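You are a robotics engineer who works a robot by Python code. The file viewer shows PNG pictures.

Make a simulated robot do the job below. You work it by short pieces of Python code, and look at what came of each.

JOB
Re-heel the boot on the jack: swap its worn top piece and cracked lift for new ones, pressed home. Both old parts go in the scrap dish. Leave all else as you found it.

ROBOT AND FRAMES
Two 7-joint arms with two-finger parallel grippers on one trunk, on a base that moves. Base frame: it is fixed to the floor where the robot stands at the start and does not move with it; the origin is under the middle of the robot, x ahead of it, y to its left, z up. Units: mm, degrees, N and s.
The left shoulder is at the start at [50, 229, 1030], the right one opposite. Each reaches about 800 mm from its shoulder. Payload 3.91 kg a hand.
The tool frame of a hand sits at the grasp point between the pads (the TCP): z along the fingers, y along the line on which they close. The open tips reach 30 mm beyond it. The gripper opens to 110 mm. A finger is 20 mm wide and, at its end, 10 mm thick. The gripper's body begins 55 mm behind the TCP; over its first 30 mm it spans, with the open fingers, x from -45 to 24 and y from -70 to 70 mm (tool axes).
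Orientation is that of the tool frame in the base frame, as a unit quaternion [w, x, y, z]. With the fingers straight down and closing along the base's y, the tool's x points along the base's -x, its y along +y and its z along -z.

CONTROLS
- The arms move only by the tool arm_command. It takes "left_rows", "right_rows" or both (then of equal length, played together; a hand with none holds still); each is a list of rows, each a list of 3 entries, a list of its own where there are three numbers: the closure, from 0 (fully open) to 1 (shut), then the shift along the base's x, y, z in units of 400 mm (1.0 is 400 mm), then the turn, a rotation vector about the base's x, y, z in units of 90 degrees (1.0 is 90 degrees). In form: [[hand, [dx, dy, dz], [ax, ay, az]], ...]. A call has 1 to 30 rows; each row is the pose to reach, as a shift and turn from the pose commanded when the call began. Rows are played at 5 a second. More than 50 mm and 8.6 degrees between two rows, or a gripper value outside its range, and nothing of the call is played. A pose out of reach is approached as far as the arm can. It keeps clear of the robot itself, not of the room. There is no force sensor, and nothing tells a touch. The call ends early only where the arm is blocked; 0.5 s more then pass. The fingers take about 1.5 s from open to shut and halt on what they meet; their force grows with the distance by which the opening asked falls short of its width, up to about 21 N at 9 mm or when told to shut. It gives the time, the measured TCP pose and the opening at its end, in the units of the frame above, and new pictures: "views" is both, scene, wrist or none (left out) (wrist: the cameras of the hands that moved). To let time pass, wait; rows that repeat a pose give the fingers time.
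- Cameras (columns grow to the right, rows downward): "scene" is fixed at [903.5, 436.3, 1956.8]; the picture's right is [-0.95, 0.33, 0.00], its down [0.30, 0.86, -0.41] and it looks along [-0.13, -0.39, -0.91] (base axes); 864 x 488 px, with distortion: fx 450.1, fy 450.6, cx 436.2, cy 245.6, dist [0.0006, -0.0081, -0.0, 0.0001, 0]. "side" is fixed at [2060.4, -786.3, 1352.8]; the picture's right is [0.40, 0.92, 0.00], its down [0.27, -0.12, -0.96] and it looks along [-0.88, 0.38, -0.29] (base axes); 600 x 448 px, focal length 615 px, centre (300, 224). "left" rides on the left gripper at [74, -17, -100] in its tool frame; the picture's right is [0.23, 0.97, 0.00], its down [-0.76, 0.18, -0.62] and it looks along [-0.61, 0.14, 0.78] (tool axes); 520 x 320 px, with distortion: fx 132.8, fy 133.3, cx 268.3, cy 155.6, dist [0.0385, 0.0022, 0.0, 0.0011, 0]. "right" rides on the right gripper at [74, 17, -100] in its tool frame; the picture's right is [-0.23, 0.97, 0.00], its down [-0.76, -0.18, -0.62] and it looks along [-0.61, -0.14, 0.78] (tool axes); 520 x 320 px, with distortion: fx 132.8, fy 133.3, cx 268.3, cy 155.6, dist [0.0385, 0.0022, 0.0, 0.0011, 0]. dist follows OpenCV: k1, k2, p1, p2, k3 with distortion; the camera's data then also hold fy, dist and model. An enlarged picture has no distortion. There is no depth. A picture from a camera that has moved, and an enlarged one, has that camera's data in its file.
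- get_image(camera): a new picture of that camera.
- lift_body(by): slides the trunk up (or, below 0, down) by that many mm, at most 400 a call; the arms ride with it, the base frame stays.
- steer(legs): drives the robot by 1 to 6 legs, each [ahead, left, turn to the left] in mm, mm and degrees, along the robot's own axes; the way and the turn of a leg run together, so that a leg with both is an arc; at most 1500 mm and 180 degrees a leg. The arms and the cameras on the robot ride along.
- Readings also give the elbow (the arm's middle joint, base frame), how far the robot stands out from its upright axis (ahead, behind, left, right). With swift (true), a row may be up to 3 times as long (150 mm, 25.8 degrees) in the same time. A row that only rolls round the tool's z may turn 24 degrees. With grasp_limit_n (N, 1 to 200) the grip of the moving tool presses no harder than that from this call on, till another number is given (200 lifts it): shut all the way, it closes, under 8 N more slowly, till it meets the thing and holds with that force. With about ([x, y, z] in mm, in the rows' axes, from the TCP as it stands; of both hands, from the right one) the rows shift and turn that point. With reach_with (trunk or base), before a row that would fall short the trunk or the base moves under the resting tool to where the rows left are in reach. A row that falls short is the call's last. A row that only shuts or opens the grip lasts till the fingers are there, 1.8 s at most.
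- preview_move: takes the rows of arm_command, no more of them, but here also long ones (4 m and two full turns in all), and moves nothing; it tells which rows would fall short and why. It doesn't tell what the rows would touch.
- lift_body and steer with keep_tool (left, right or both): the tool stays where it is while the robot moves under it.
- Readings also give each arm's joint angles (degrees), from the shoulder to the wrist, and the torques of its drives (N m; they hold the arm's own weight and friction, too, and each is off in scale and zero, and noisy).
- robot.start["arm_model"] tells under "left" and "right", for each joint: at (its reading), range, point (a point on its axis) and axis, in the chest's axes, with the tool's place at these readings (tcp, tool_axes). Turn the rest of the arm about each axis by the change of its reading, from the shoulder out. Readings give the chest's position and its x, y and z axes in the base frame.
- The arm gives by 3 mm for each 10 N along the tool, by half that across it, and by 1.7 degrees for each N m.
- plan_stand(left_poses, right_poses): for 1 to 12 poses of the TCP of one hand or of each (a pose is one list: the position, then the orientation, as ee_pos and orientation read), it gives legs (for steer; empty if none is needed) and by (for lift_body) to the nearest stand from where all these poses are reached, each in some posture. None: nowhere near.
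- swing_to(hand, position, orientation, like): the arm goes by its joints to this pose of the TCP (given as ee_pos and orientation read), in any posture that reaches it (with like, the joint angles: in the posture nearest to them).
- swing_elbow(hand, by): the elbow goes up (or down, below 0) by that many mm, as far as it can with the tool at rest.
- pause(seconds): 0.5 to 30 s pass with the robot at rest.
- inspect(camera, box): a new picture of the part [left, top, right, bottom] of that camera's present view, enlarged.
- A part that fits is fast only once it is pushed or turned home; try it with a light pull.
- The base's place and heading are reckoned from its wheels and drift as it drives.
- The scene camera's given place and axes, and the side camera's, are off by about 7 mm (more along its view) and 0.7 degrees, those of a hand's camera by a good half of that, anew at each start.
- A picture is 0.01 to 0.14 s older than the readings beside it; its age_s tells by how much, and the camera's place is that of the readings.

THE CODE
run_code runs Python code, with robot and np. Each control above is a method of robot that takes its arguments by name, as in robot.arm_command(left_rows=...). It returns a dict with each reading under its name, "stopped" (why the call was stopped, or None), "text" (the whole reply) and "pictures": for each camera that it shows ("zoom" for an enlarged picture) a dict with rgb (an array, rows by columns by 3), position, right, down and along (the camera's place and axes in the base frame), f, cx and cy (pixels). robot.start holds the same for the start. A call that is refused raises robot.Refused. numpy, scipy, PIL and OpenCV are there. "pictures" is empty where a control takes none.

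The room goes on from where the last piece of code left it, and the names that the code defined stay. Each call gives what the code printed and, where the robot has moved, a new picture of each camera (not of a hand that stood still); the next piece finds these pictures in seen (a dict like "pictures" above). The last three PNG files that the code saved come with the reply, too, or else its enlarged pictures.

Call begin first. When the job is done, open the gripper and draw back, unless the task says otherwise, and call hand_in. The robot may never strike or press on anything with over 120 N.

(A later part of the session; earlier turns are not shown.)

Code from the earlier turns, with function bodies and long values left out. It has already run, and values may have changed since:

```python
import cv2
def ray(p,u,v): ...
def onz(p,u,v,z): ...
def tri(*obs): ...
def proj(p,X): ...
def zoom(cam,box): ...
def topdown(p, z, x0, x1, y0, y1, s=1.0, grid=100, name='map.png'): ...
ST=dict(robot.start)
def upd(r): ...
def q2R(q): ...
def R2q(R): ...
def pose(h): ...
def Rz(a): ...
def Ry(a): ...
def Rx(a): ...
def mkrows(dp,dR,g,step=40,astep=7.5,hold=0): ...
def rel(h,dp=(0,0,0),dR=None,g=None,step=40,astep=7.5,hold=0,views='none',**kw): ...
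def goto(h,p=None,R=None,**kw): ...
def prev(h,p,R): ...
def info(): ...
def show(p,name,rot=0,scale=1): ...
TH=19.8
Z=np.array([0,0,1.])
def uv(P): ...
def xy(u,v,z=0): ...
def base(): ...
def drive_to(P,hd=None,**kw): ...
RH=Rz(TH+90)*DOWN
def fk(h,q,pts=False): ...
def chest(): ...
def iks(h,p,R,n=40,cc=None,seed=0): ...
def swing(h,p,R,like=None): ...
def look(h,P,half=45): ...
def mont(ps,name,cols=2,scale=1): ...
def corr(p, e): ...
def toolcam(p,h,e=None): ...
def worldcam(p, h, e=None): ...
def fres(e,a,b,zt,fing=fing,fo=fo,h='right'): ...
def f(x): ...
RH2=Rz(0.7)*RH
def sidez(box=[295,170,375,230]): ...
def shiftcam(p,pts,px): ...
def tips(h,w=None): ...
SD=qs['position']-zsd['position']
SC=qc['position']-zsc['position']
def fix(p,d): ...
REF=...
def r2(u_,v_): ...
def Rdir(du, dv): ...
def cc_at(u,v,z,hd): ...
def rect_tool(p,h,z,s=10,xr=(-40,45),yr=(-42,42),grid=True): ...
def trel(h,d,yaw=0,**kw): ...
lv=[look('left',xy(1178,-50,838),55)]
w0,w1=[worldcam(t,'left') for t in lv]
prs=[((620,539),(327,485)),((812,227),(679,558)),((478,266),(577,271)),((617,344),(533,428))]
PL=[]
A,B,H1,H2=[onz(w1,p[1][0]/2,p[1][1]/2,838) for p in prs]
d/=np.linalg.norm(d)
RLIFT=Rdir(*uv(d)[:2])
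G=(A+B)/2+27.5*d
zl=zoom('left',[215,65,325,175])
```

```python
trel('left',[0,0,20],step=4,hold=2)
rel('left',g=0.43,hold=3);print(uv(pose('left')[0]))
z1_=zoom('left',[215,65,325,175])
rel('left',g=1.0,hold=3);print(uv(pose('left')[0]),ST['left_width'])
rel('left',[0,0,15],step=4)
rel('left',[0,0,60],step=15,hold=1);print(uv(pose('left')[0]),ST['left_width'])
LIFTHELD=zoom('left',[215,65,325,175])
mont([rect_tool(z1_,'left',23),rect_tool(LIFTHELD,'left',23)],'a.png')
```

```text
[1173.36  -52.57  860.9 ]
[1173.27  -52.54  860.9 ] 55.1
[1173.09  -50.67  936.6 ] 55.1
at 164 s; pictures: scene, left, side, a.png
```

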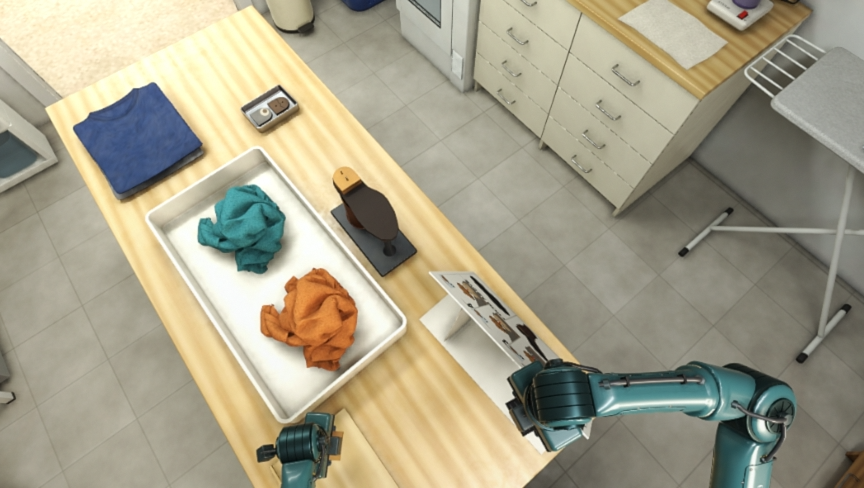

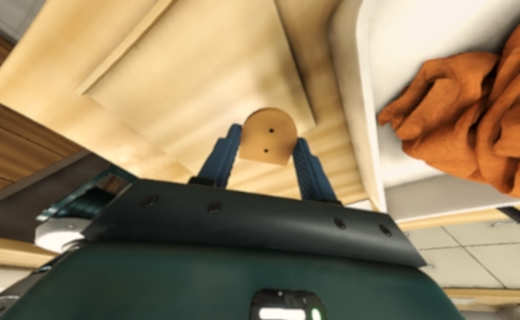

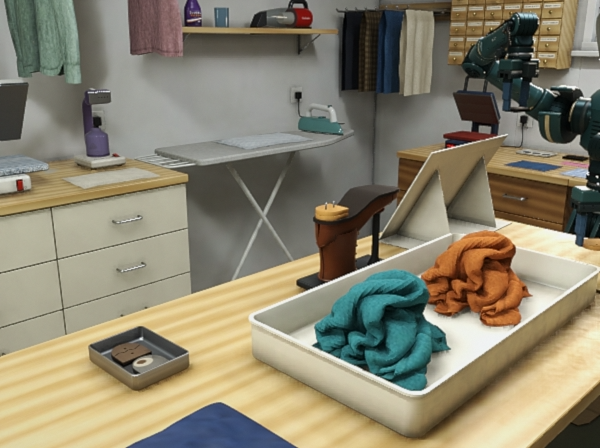

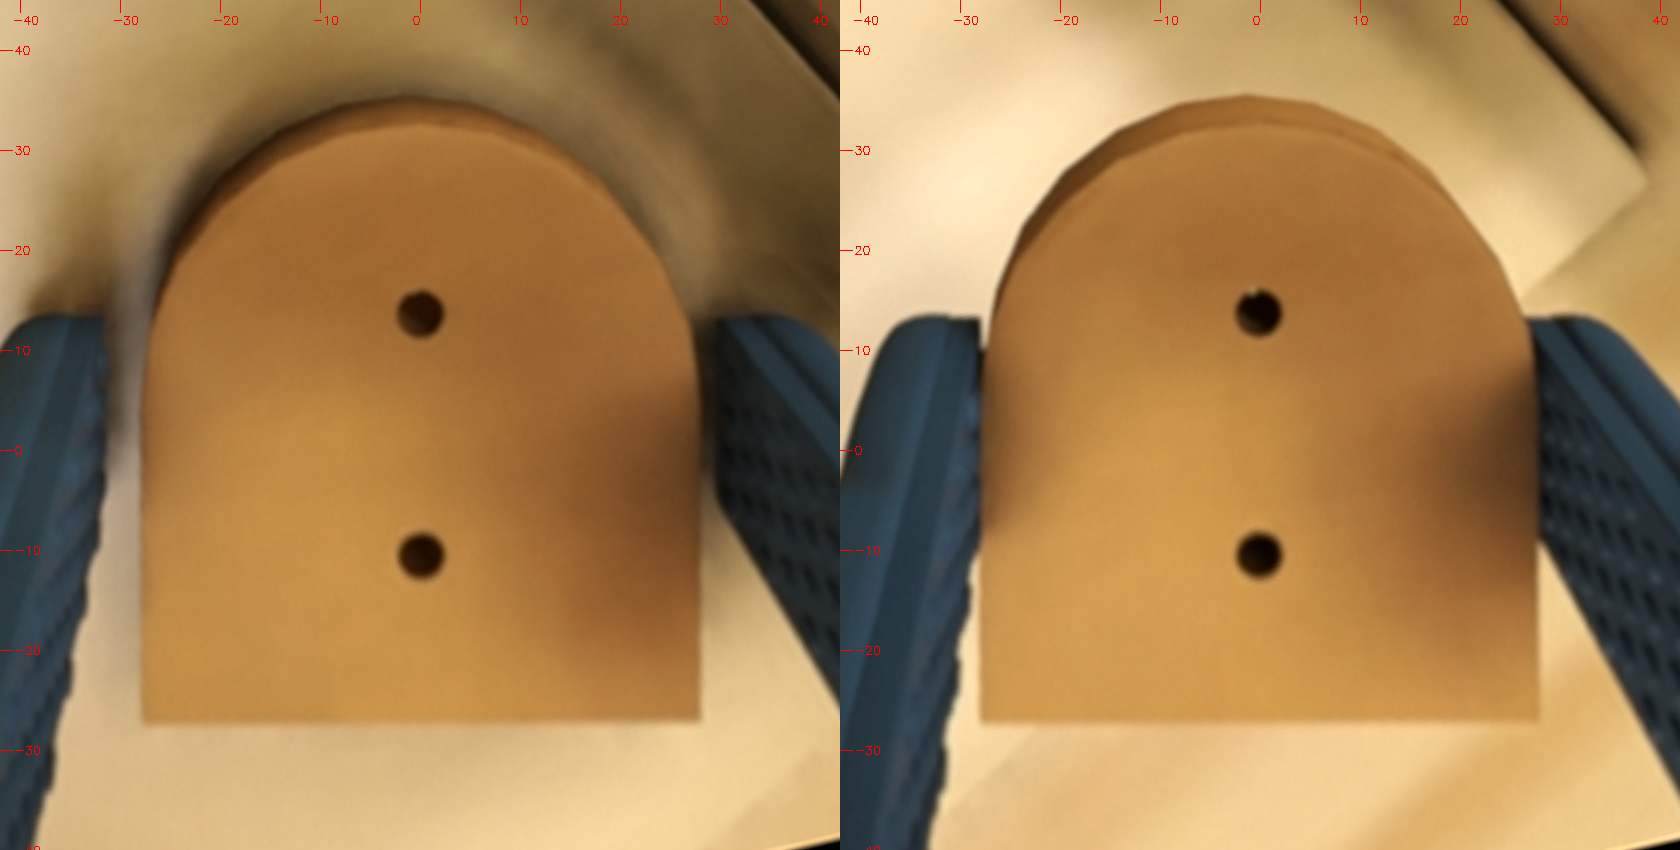

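```python
goto('left',xy(1200,30,1060),Rdir(-0.5,-1))
goto('left',xy(1240,140,1190),Rdir(-1,0))
upd(robot.lift_body(by=60))
print(ST['stands out'],ST['left_joint angles'],ST['right_joint angles'],uv(pose('left')[0]),uv(pose('right')[0]))
drive_to(xy(1026,625))
drive_to(xy(260,620))
print(ST['left_width'],ST['right_width'])
```

```text
left at [1119.   434.4 1059.3] err [ 0.11 -0.31 -0.7 ] rot err [-0.08  0.09 -0.21] w 55.1
left at [1118.8  553.4 1190.4] err [-0.47  1.64  0.4 ] rot err [-0.43 -0.19  0.12] w 55.1
[482.0, 295.0, 490.0, 469.0] [130.9, 42.3, -99.2, 91.5, -59.3, 107.4, -38.0] [130.1, 37.9, -96.4, 90.4, 122.3, -107.8, -22.8] [1240.34  139.39 1248.7 ] [ 847.65  146.53 1258.3 ]
base [758.6 933.9 -70.5] uv [1030.1   621.72    0.  ]
base [ 36.7 665.8 -70.1] uv [260.06 614.01   0.  ]
55.1 55.3
at 179 s; pictures: scene, right, left, side
```

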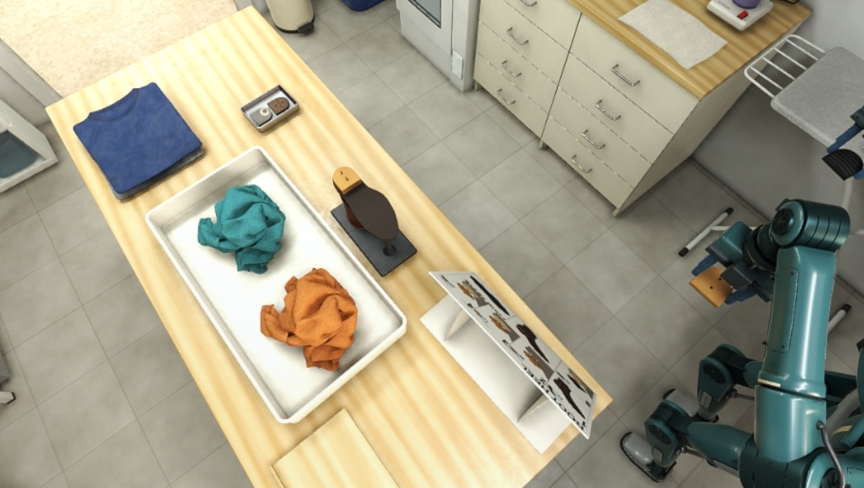

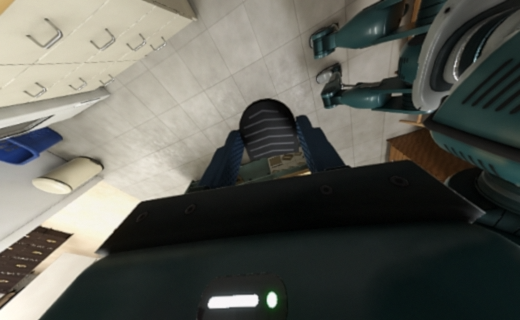

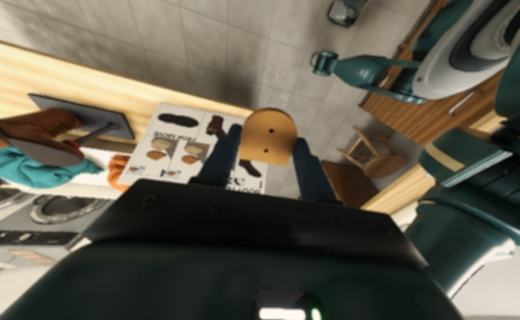

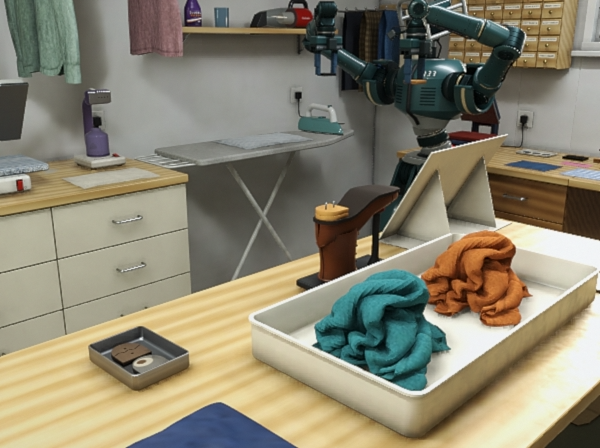

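```python
drive_to(xy(235,520),TH)
drive_to(xy(250,-400))
drive_to(xy(295,-550))
info()
```

```text
base [ 42.2 567.1  21.6] uv [231.8  519.28   0.  ]
base [ 361.9 -273.2   22.2] uv [ 247.96 -379.64    0.  ]
base [ 463.8 -419.8   22.1] uv [ 294.18 -552.09    0.  ]
left_ee_pos [778.7, -65.1, 1249.3]
left_orientation [0.0, 0.833, -0.554, 0.002]
left_width 55.1
left_joint angles [130.8, 42.1, -99.1, 91.1, -59.1, 107.6, -38.1]
left_elbow [522.1, 55.8, 1338.3]
right_ee_pos [920.7, -430.6, 1259.2]
right_orientation [0.001, 0.771, -0.637, 0.002]
right_width 55.3
right_joint angles [130.2, 37.8, -96.4, 90.4, 122.4, -107.8, -22.8]
right_elbow [847.5, -702.8, 1347.3]
trunk travel left (down, up) [-403.0, 100.0]
robot x, y, heading [463.8, -419.8, 22.1]
stands out [482.0, 295.0, 490.0, 468.0]
chest position [465.0, -423.0, 1184.3]
at 194 s; pictures: scene, right, left, side
```

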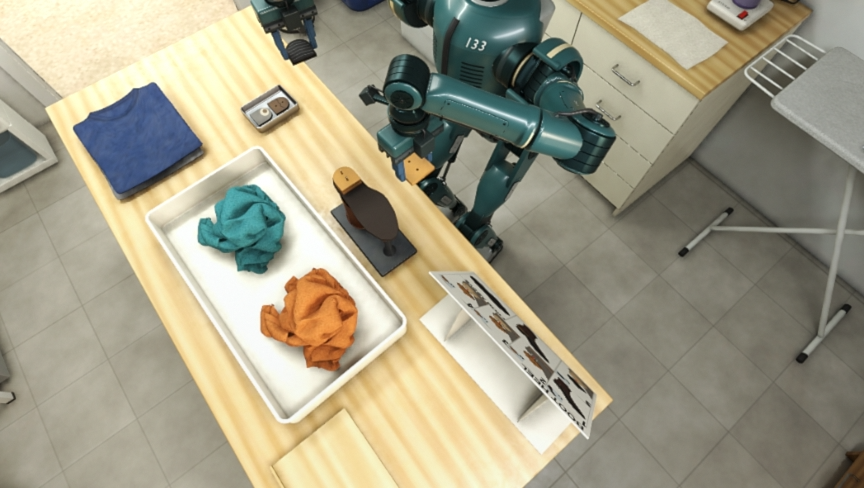

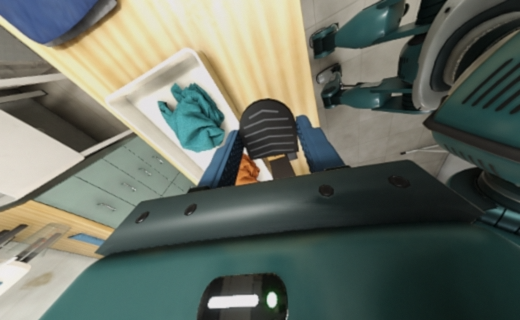

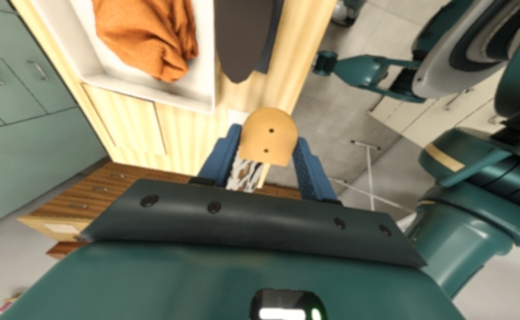

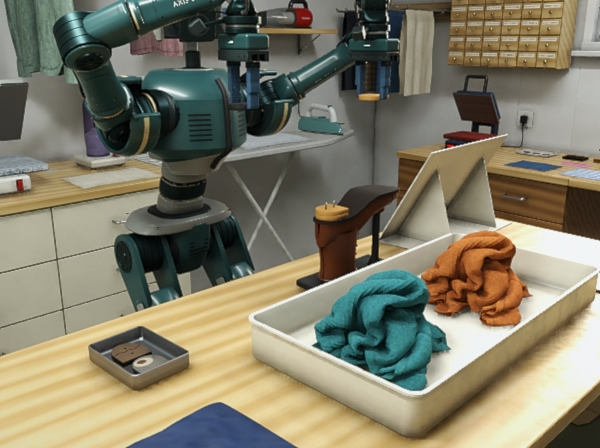

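```python
goto('right',xy(720,-860,1160),Rdir(-0.5,-1))
goto('left',xy(795,-450,1140),RH2,hold=1)
print(ST['left_joint angles'],uv(ST['left_elbow']))
pv=[look('left',xy(796,-530,1006),70)]
goto('left',xy(795,-460,1085),RH2,step=20,hold=2)
pv.append(look('left',xy(796,-530,1006),70))
mont(pv,'a.png',1,2)
```

```text
right at [ 968.8 -563.8 1158.9] err [ 0.05  1.47 -1.1 ] rot err [ 0.08 -0.09  0.19] w 55.3
left at [ 899.7 -154.8 1141. ] err [-0.73 -0.7   1.  ] rot err [-0.   -0.    0.28] w 55.1
[115.9, 20.4, -102.4, 77.5, -65.7, 92.7, -36.5] [ 597.93 -223.24 1309.5 ]
left at [ 905.6 -164.2 1083.7] err [ 1.78 -0.69 -1.3 ] rot err [-0.03  0.16 -0.14] w 55.1
at 198 s; pictures: scene, right, left, side, a.png
```

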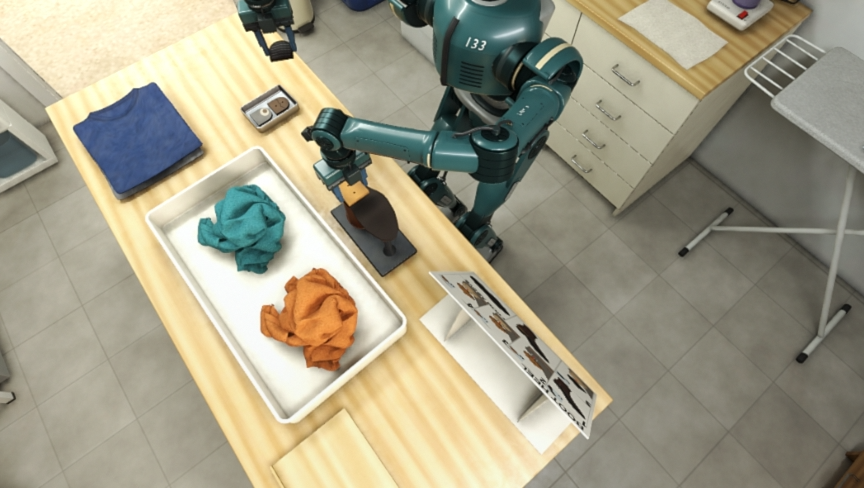

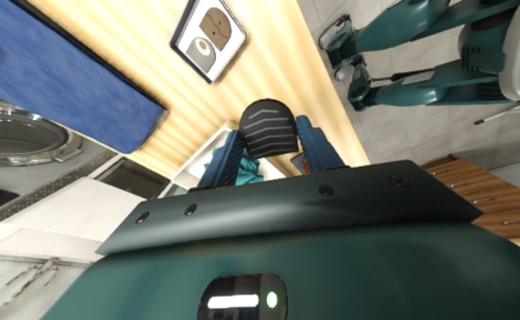

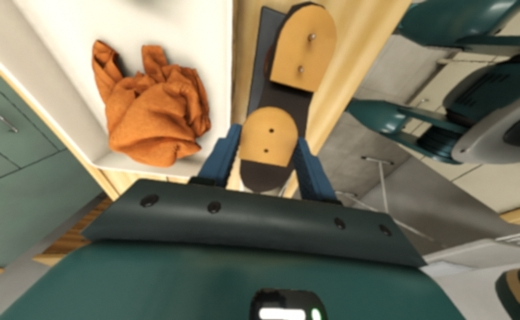

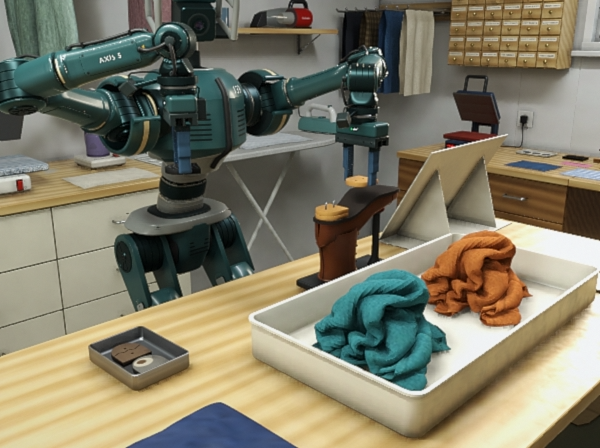

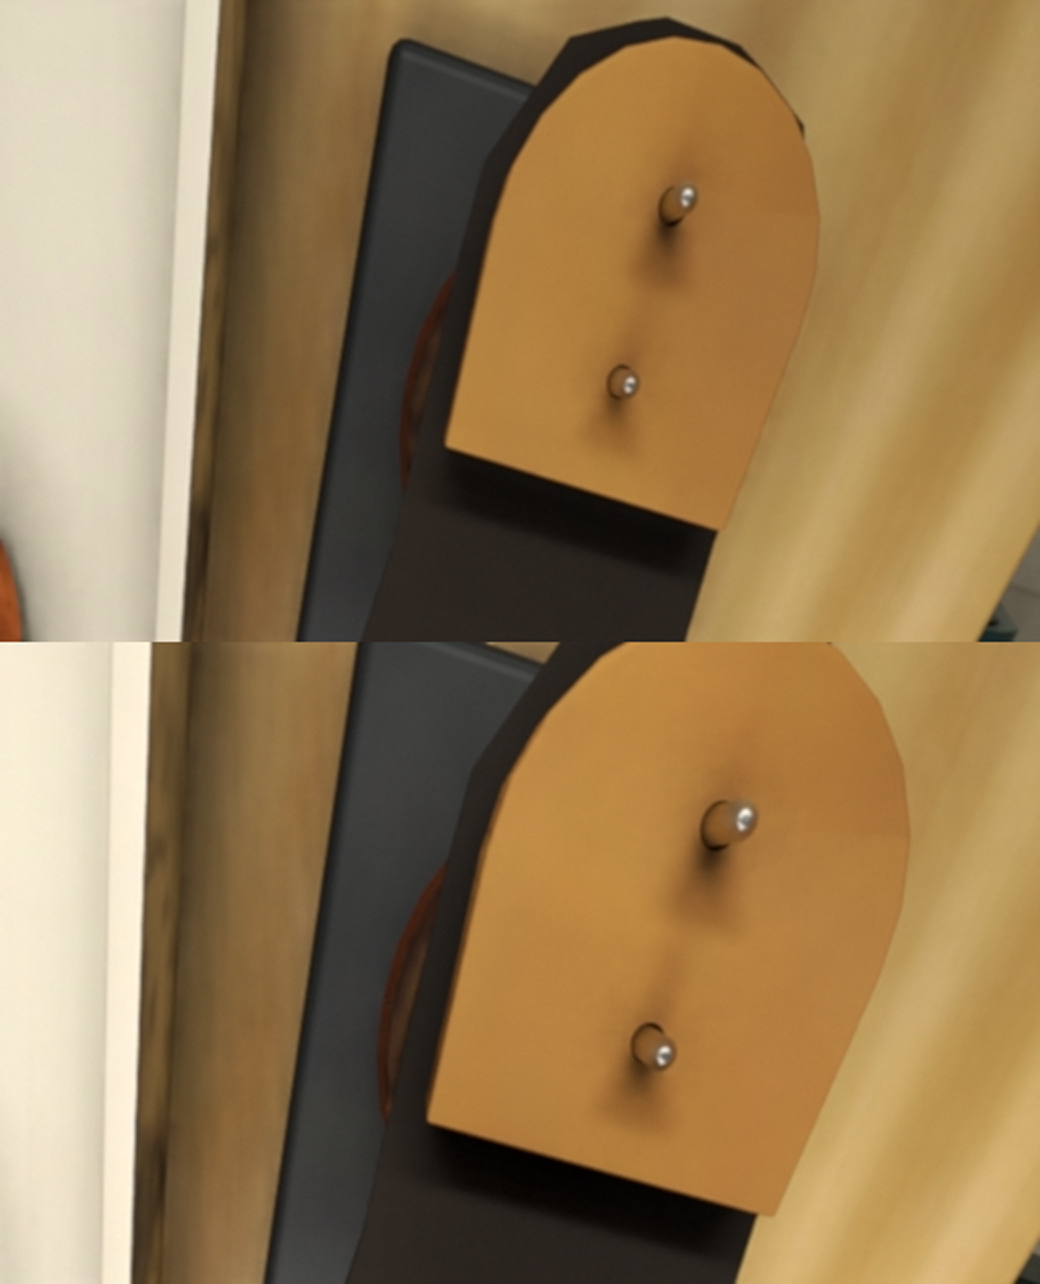

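```python
w0,w1=[worldcam(t,'left') for t in pv]
pp=[[(445,446),(719,531),(688,198),(629,384)],[(427,1121-642),(773,1217-642),(745,819-642),(663,1055-642)]]
res_=[]
for w,p in zip((w0,w1),pp):
    A,B=[onz(w,a/2-.25,b/2-.25,1006.4) for a,b in p[:2]];P1,P2=[onz(w,a/2-.25,b/2-.25,1021.8) for a,b in p[2:]]
    print(uv((A+B)/2),np.linalg.norm(A-B),np.degrees(np.arctan2(*uv(A-B)[1::-1])),uv(P1),uv(P2),np.linalg.norm(P1-P2),np.degrees(np.arctan2(*uv(P2-P1)[1::-1]))-90)
    res_.append((P1,P2))
```

```text
[ 777.91 -505.83 1006.4 ] 55.09400724595789 -0.4403369317706451 [ 777.59 -546.75 1021.8 ] [ 778.09 -522.95 1021.8 ] 23.80487132299759 -1.19617096522245
[ 777.39 -506.54 1006.4 ] 55.53194319285781 -0.2598027991406839 [ 777.68 -547.33 1021.8 ] [ 778.   -523.49 1021.8 ] 23.84510141577426 -0.7664928741105115
at 198 s; pictures: none, as the robot has not moved
```

```python
RH3=Rz(-0.6)*RH
goto('left',xy(777.7,-590,1100),RH3,hold=1)
SB=[305,180,365,225];CB=[320,150,380,195]
BARE=dict(side=zoom('side',SB),scene=zoom('scene',CB))
goto('left',xy(777.7,-533.6,1075),RH3,step=20,hold=2)
goto('left',xy(777.7,-533.6,1059.5),RH3,step=6,hold=2)
def both(): return dict(side=zoom('side',SB),scene=zoom('scene',CB))
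HOV=both()
mont([BARE['side'],HOV['side']],'a.png',1,2);mont([BARE['scene'],HOV['scene']],'b.png',1,2)
print(BARE['side']['rgb'].shape,BARE['scene']['rgb'].shape)
```

```text
left at [ 928.7 -290.6 1101.6] err [-2.88  1.08  1.6 ] rot err [-0.04 -0.25  0.02] w 55.1
left at [ 914.2 -239.9 1073.9] err [ 1.73 -1.28 -1.1 ] rot err [ 0.39  0.15 -0.08] w 55.1
left at [ 911.6 -236.3 1059.9] err [-0.87  2.32  0.4 ] rot err [-0.03  0.16  0.02] w 55.1
(448, 600, 3) (486, 864, 3)
at 202 s; pictures: scene, left, side, a.png, b.png
```

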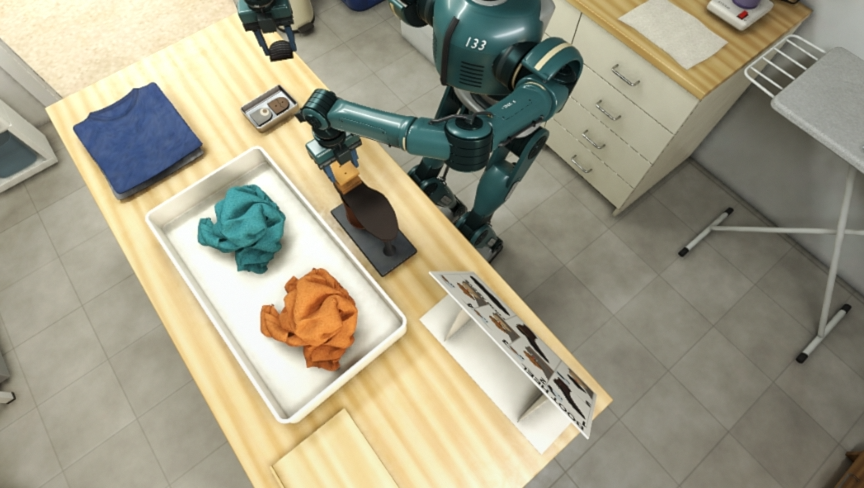

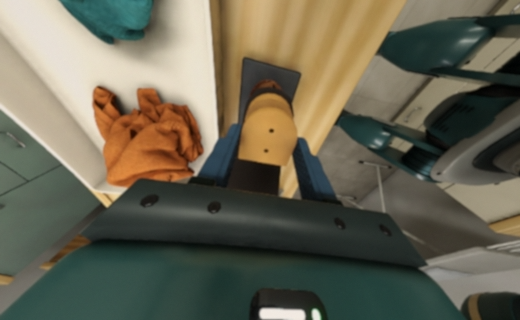

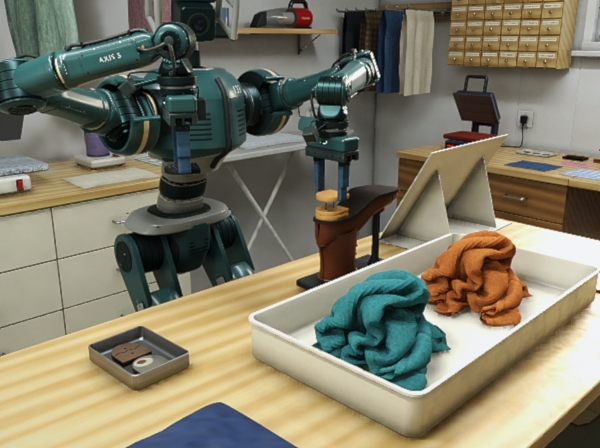

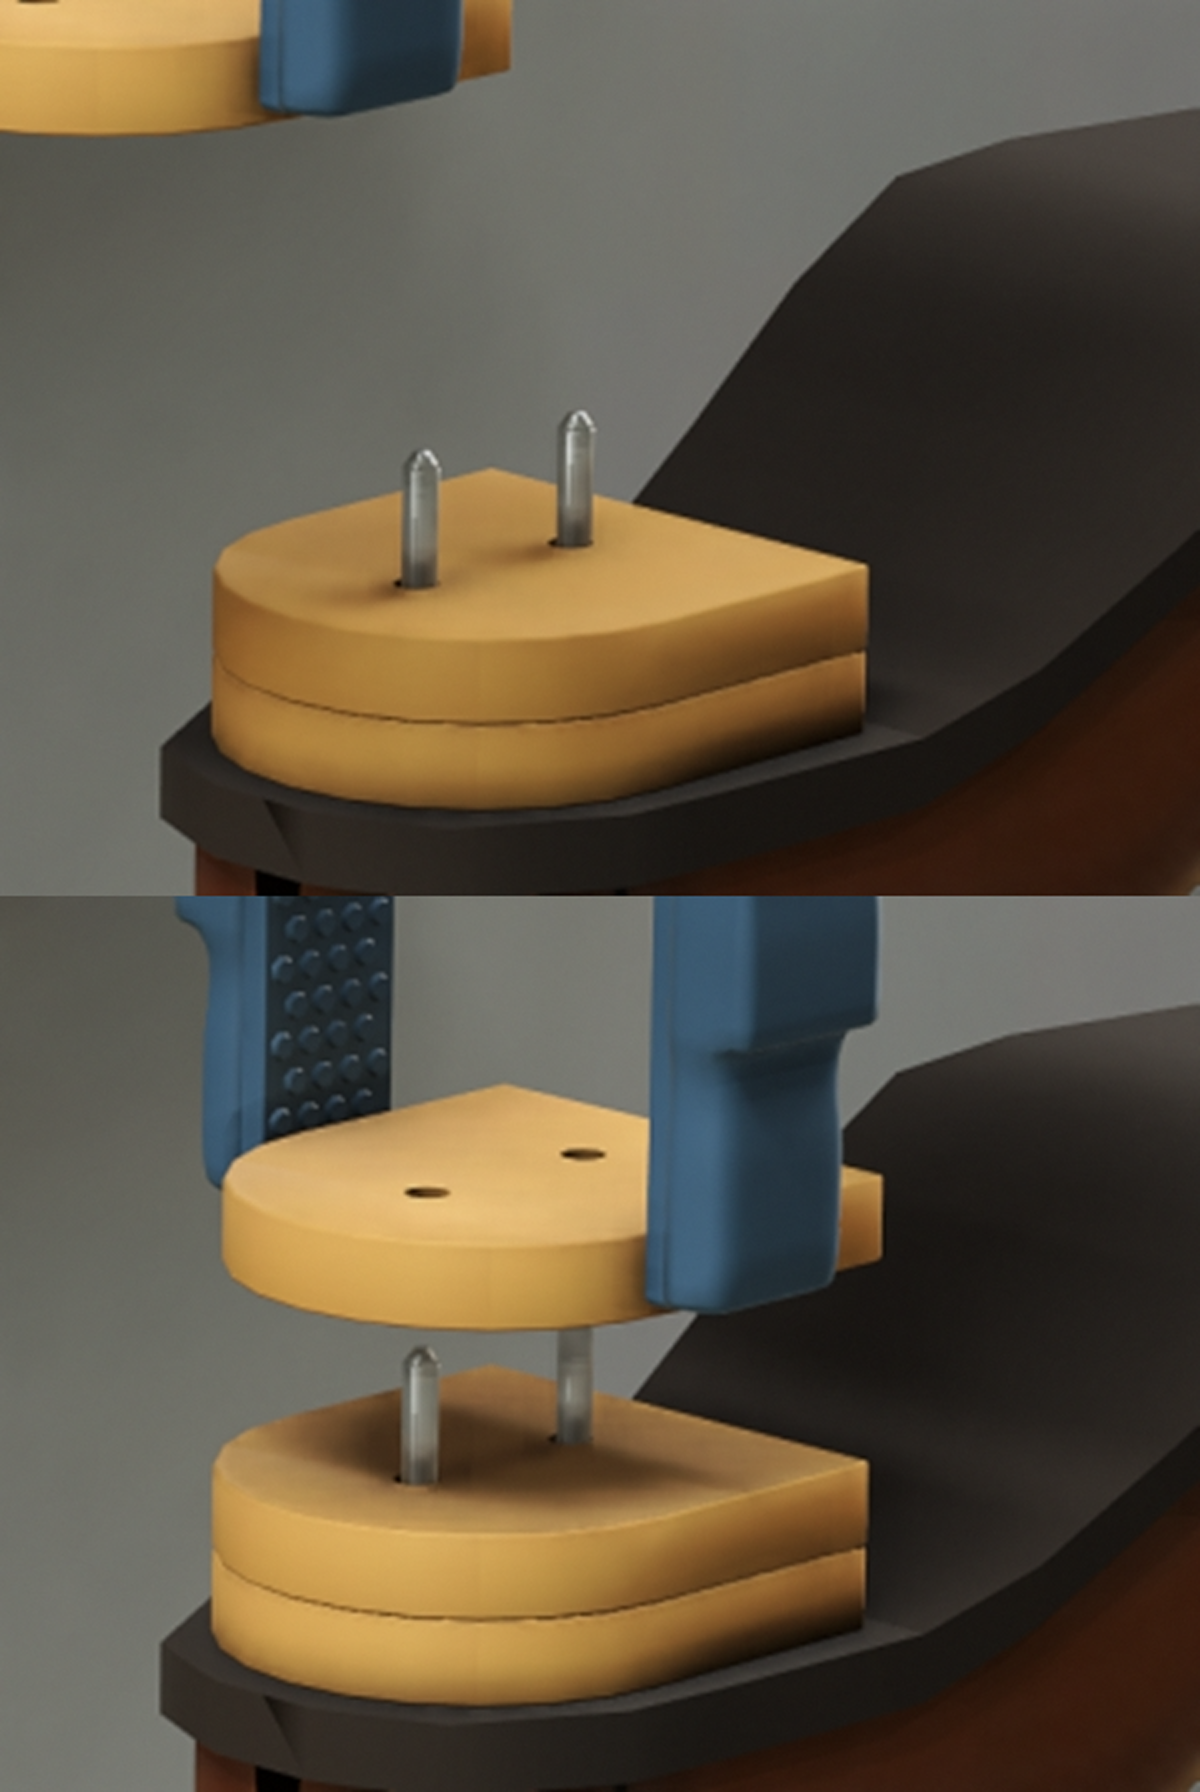

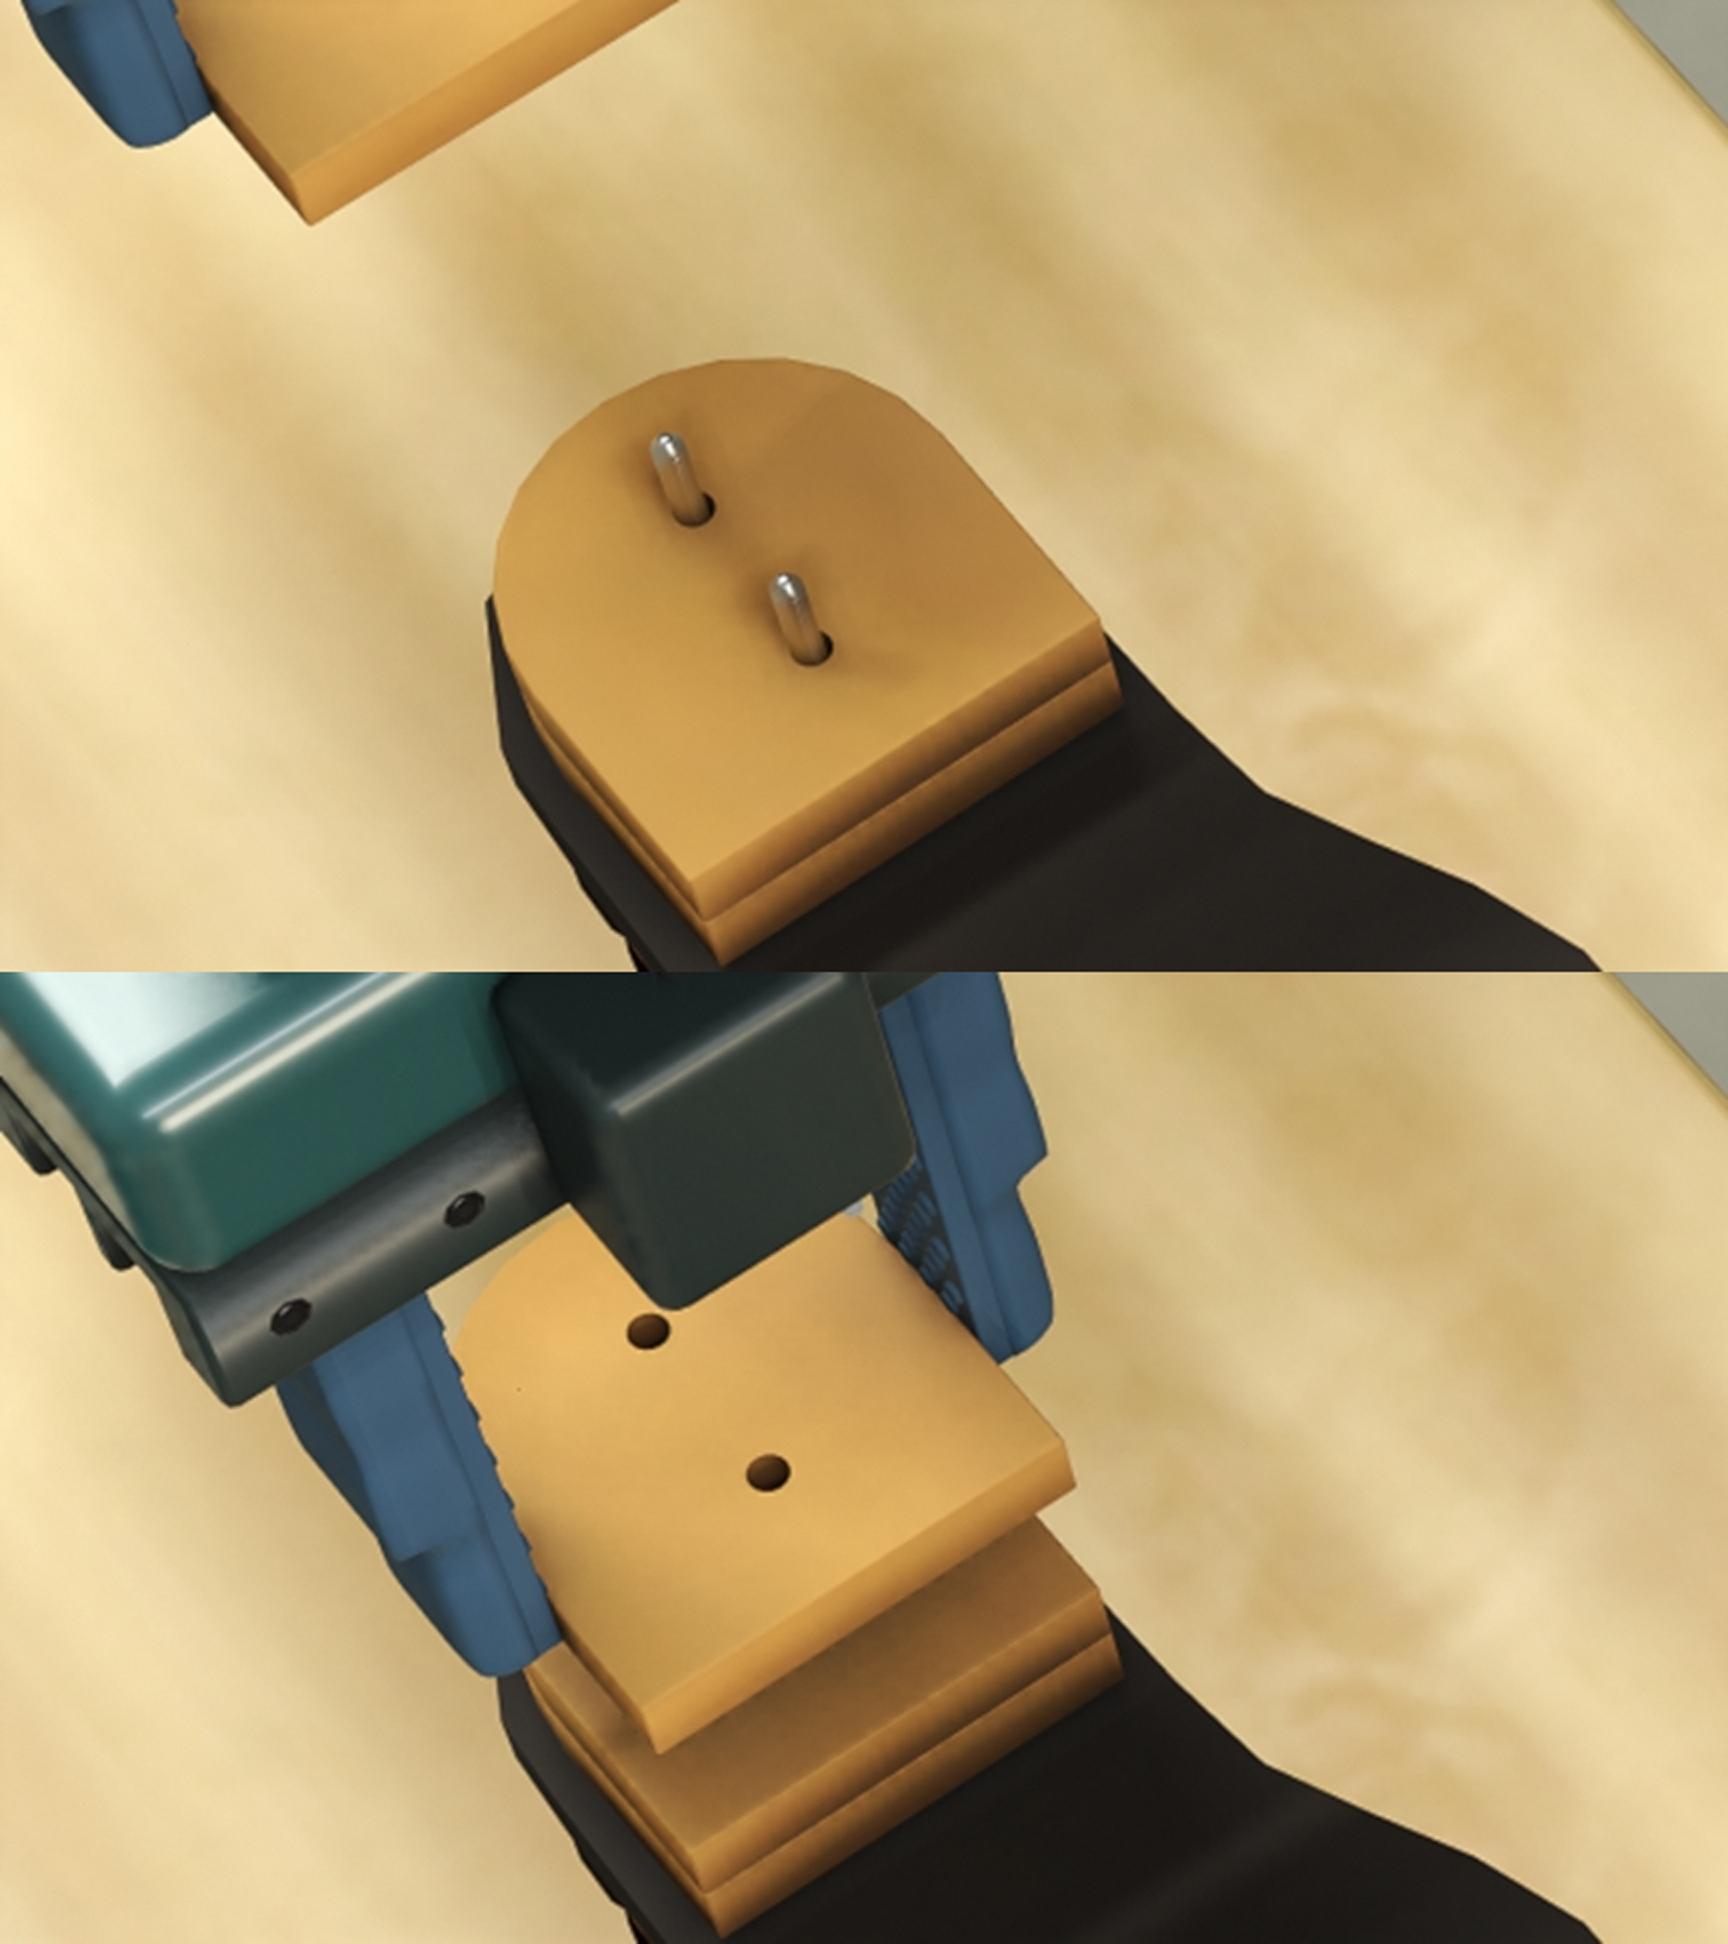

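```python
def T2(pic,s_,c_):
    X,res=tri((fix(pic['side'],SD),s_[0]/2-.25,s_[1]/2-.25),(fix(pic['scene'],SC),c_[0]/2-.25,c_[1]/2-.25));return uv(X),res[0]
TIP=[T2(BARE,(422,451),(665,438)),T2(BARE,(577,412),(786,578))]
print('tips',TIP);print('bases',T2(BARE,(420,584),(692,509)),T2(BARE,(574,543),(811,648)))
print('holes',T2(HOV,(427,296),(648,360)),T2(HOV,(583,258),(768,501)))
print('lower corners',T2(BARE,(491,468),(1099,618)),T2(BARE,(868,565),(694,879)))
print('held corners',T2(HOV,(504,187),(1063,468)),T2(HOV,(883,279),(648,735)))
def blob(p,c,r=22):
    g=p['rgb'][:,:,0].astype(float);x,y=int(c[0]/2),int(c[1]/2);sub=g[y-r:y+r+1,x-r:x+r+1]
    m=(sub<0.72*np.median(sub)).astype(np.uint8);n,lab,st,cen=cv2.connectedComponentsWithStats(m)
    ks=[k for k in range(1,n) if st[k,4]>20 and st[k,0]>0 and st[k,1]>0 and st[k,0]+st[k,2]<2*r+1 and st[k,1]+st[k,3]<2*r+1]
    k=min(ks,key=lambda k:np.linalg.norm(cen[k]-r));return (cen[k]+[x-r,y-r])*2+.5
print([blob(HOV['side'],c) for c in[(427,296),(583,258)]],[blob(HOV['scene'],c) for c in[(648,360),(768,501)]])
```

```text
tips [(array([ 795.74, -544.25, 1021.02]), np.float64(0.07602586019521383)), (array([ 795.74, -520.39, 1021.11]), np.float64(0.06314464832868777))]
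bases (array([ 795.52, -544.3 , 1006.28]), np.float64(0.11312975503335139)) (array([ 795.56, -520.49, 1006.41]), np.float64(0.19044350216008674))
holes (array([ 795.05, -542.78, 1037.65]), np.float64(0.3216572919828808)) (array([ 795.28, -519.04, 1037.88]), np.float64(0.18218288389955153))
lower corners (array([ 767.73, -504.11, 1006.13]), np.float64(0.3215277691675832)) (array([ 822.85, -503.46, 1006.37]), np.float64(0.54584868806263))
held corners (array([ 767.68, -502.53, 1037.98]), np.float64(0.41143487729371614)) (array([ 822.65, -501.82, 1037.93]), np.float64(0.47757503337561147))
[array([425.48, 296.41]), array([582.24, 258.16])] [array([648.2 , 359.42]), array([767.95, 500.9 ])]
at 202 s; pictures: none, as the robot has not moved
```

```python
PIN=np.array([[795.66,-544.27],[795.68,-520.42]])
def holes(zguess):
    pic=both();out=[]
    for p in PIN:
        P=xy(p[0],p[1],zguess)
        s_=blob(pic['side'],proj(fix(pic['side'],SD),P)[0]*2,24);c_=blob(pic['scene'],proj(fix(pic['scene'],SC),P)[0]*2,24)
        out.append(T2(pic,s_,c_)[0])
    out=np.array(out);print('holes - pins',out[:,:2]-PIN,'z',out[:,2],'tcp',uv(pose('left')[0]));return pic,out
pic,hh=holes(1037.8)
rel('left',xy(0.5,-1.35,-4.5),Rz(0.2),step=2,hold=2)
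pic,hh=holes(1033.3)
mont([pic['side'],pic['scene']],'a.png',2)
```

```text
holes - pins [[-0.68  1.41]
 [-0.43  1.32]] z [1037.6  1037.85] tcp [ 777.66 -531.12 1059.9 ]
holes - pins [[ 0.76 -0.62]
 [ 1.02 -0.68]] z [1032.56 1032.78] tcp [ 779.38 -534.93 1056.8 ]
at 203 s; pictures: scene, left, side, a.png
```

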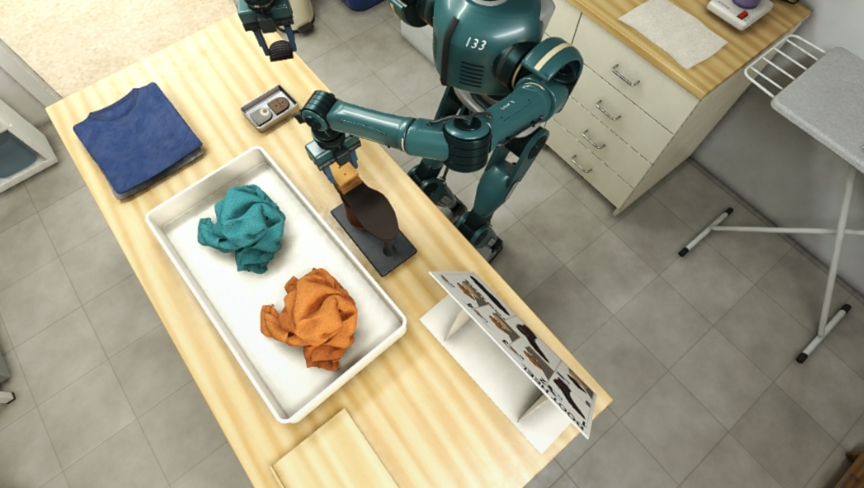

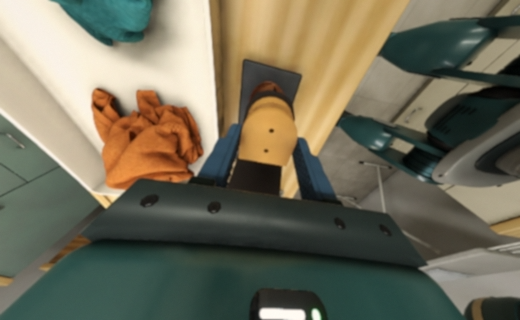

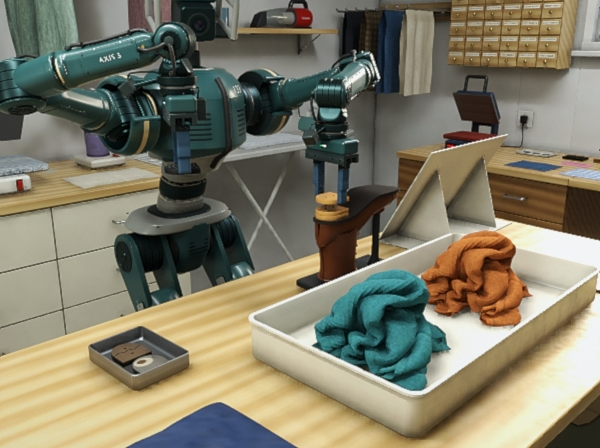

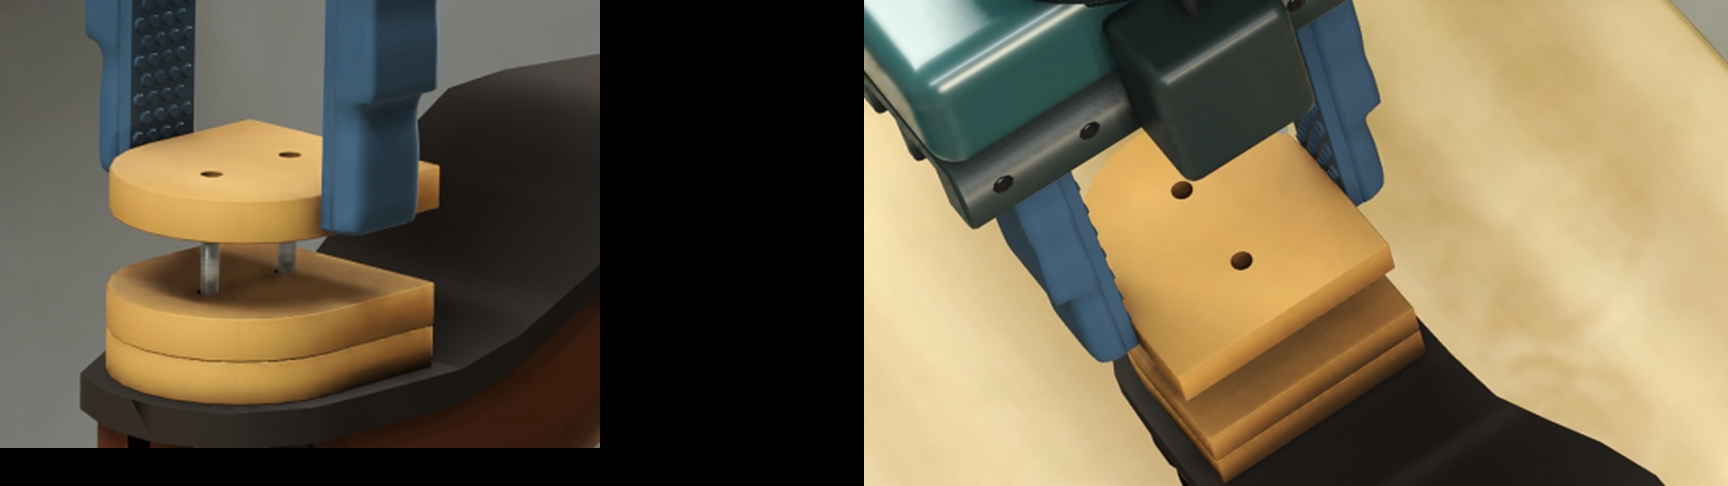

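```python
for i in range(4):
    e=(hh[:,:2]-PIN).mean(0)
    if np.linalg.norm(e)<0.45: break
    rel('left',xy(-0.8*e[0],-0.8*e[1],0),Rz(0.15 if i==0 else 0),hold=2)
    pic,hh=holes(hh[0,2])
mont([pic['side'],pic['scene']],'a.png',2)
```

```text
holes - pins [[0.16 0.41]
 [0.29 0.32]] z [1032.63 1032.77] tcp [ 778.74 -532.26 1056.5 ]
at 204 s; pictures: scene, side, a.png
```

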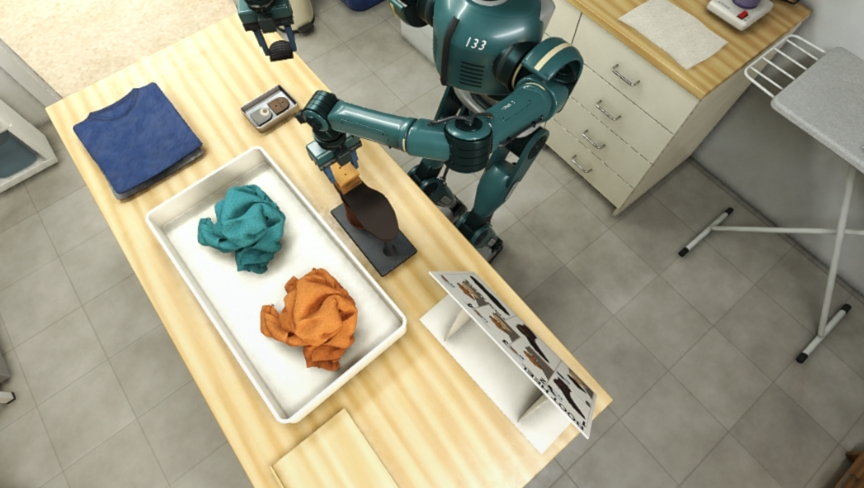

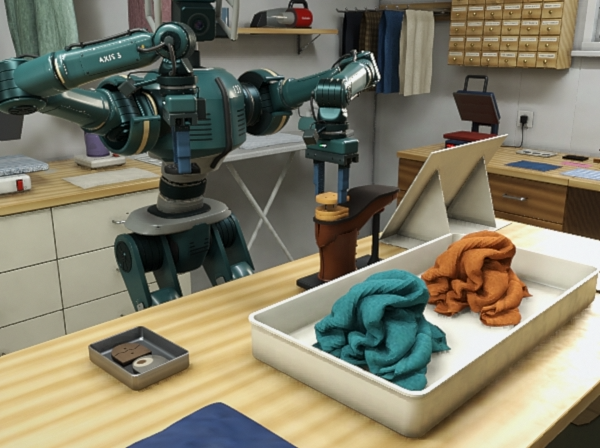

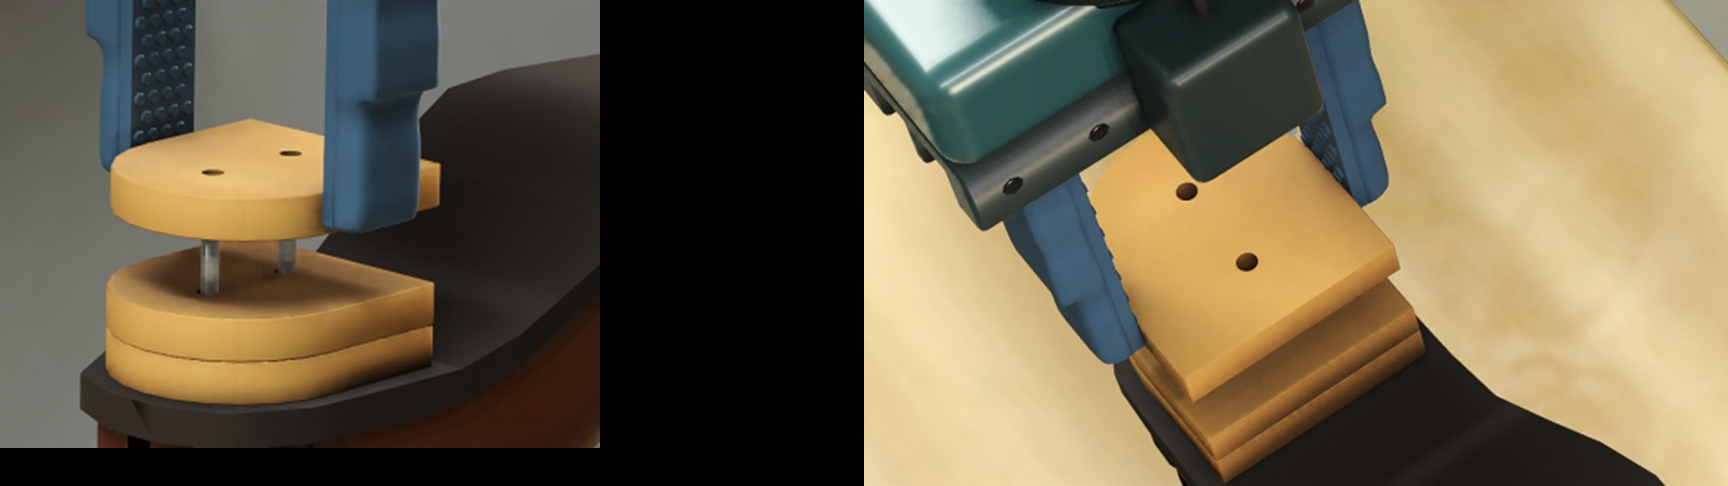

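```python
print(ST['left_joint torques'])
rel('left',xy(-0.15,-0.15,-5),step=0.8,hold=2);print(ST['left_joint torques'])
pic,hh=holes(1028)
mont([pic['side'],pic['scene']],'a.png',2)
```

```text
[14.41, 0.16, 5.6, -1.75, 0.04, 0.02, 0.0]
[13.67, 0.58, 5.32, -0.79, 0.27, -0.06, 0.03]
holes - pins [[-0.45 -0.59]
 [-0.32 -0.68]] z [1028.91 1029.05] tcp [ 777.92 -532.17 1052.5 ]
at 206 s; pictures: scene, left, side, a.png
```

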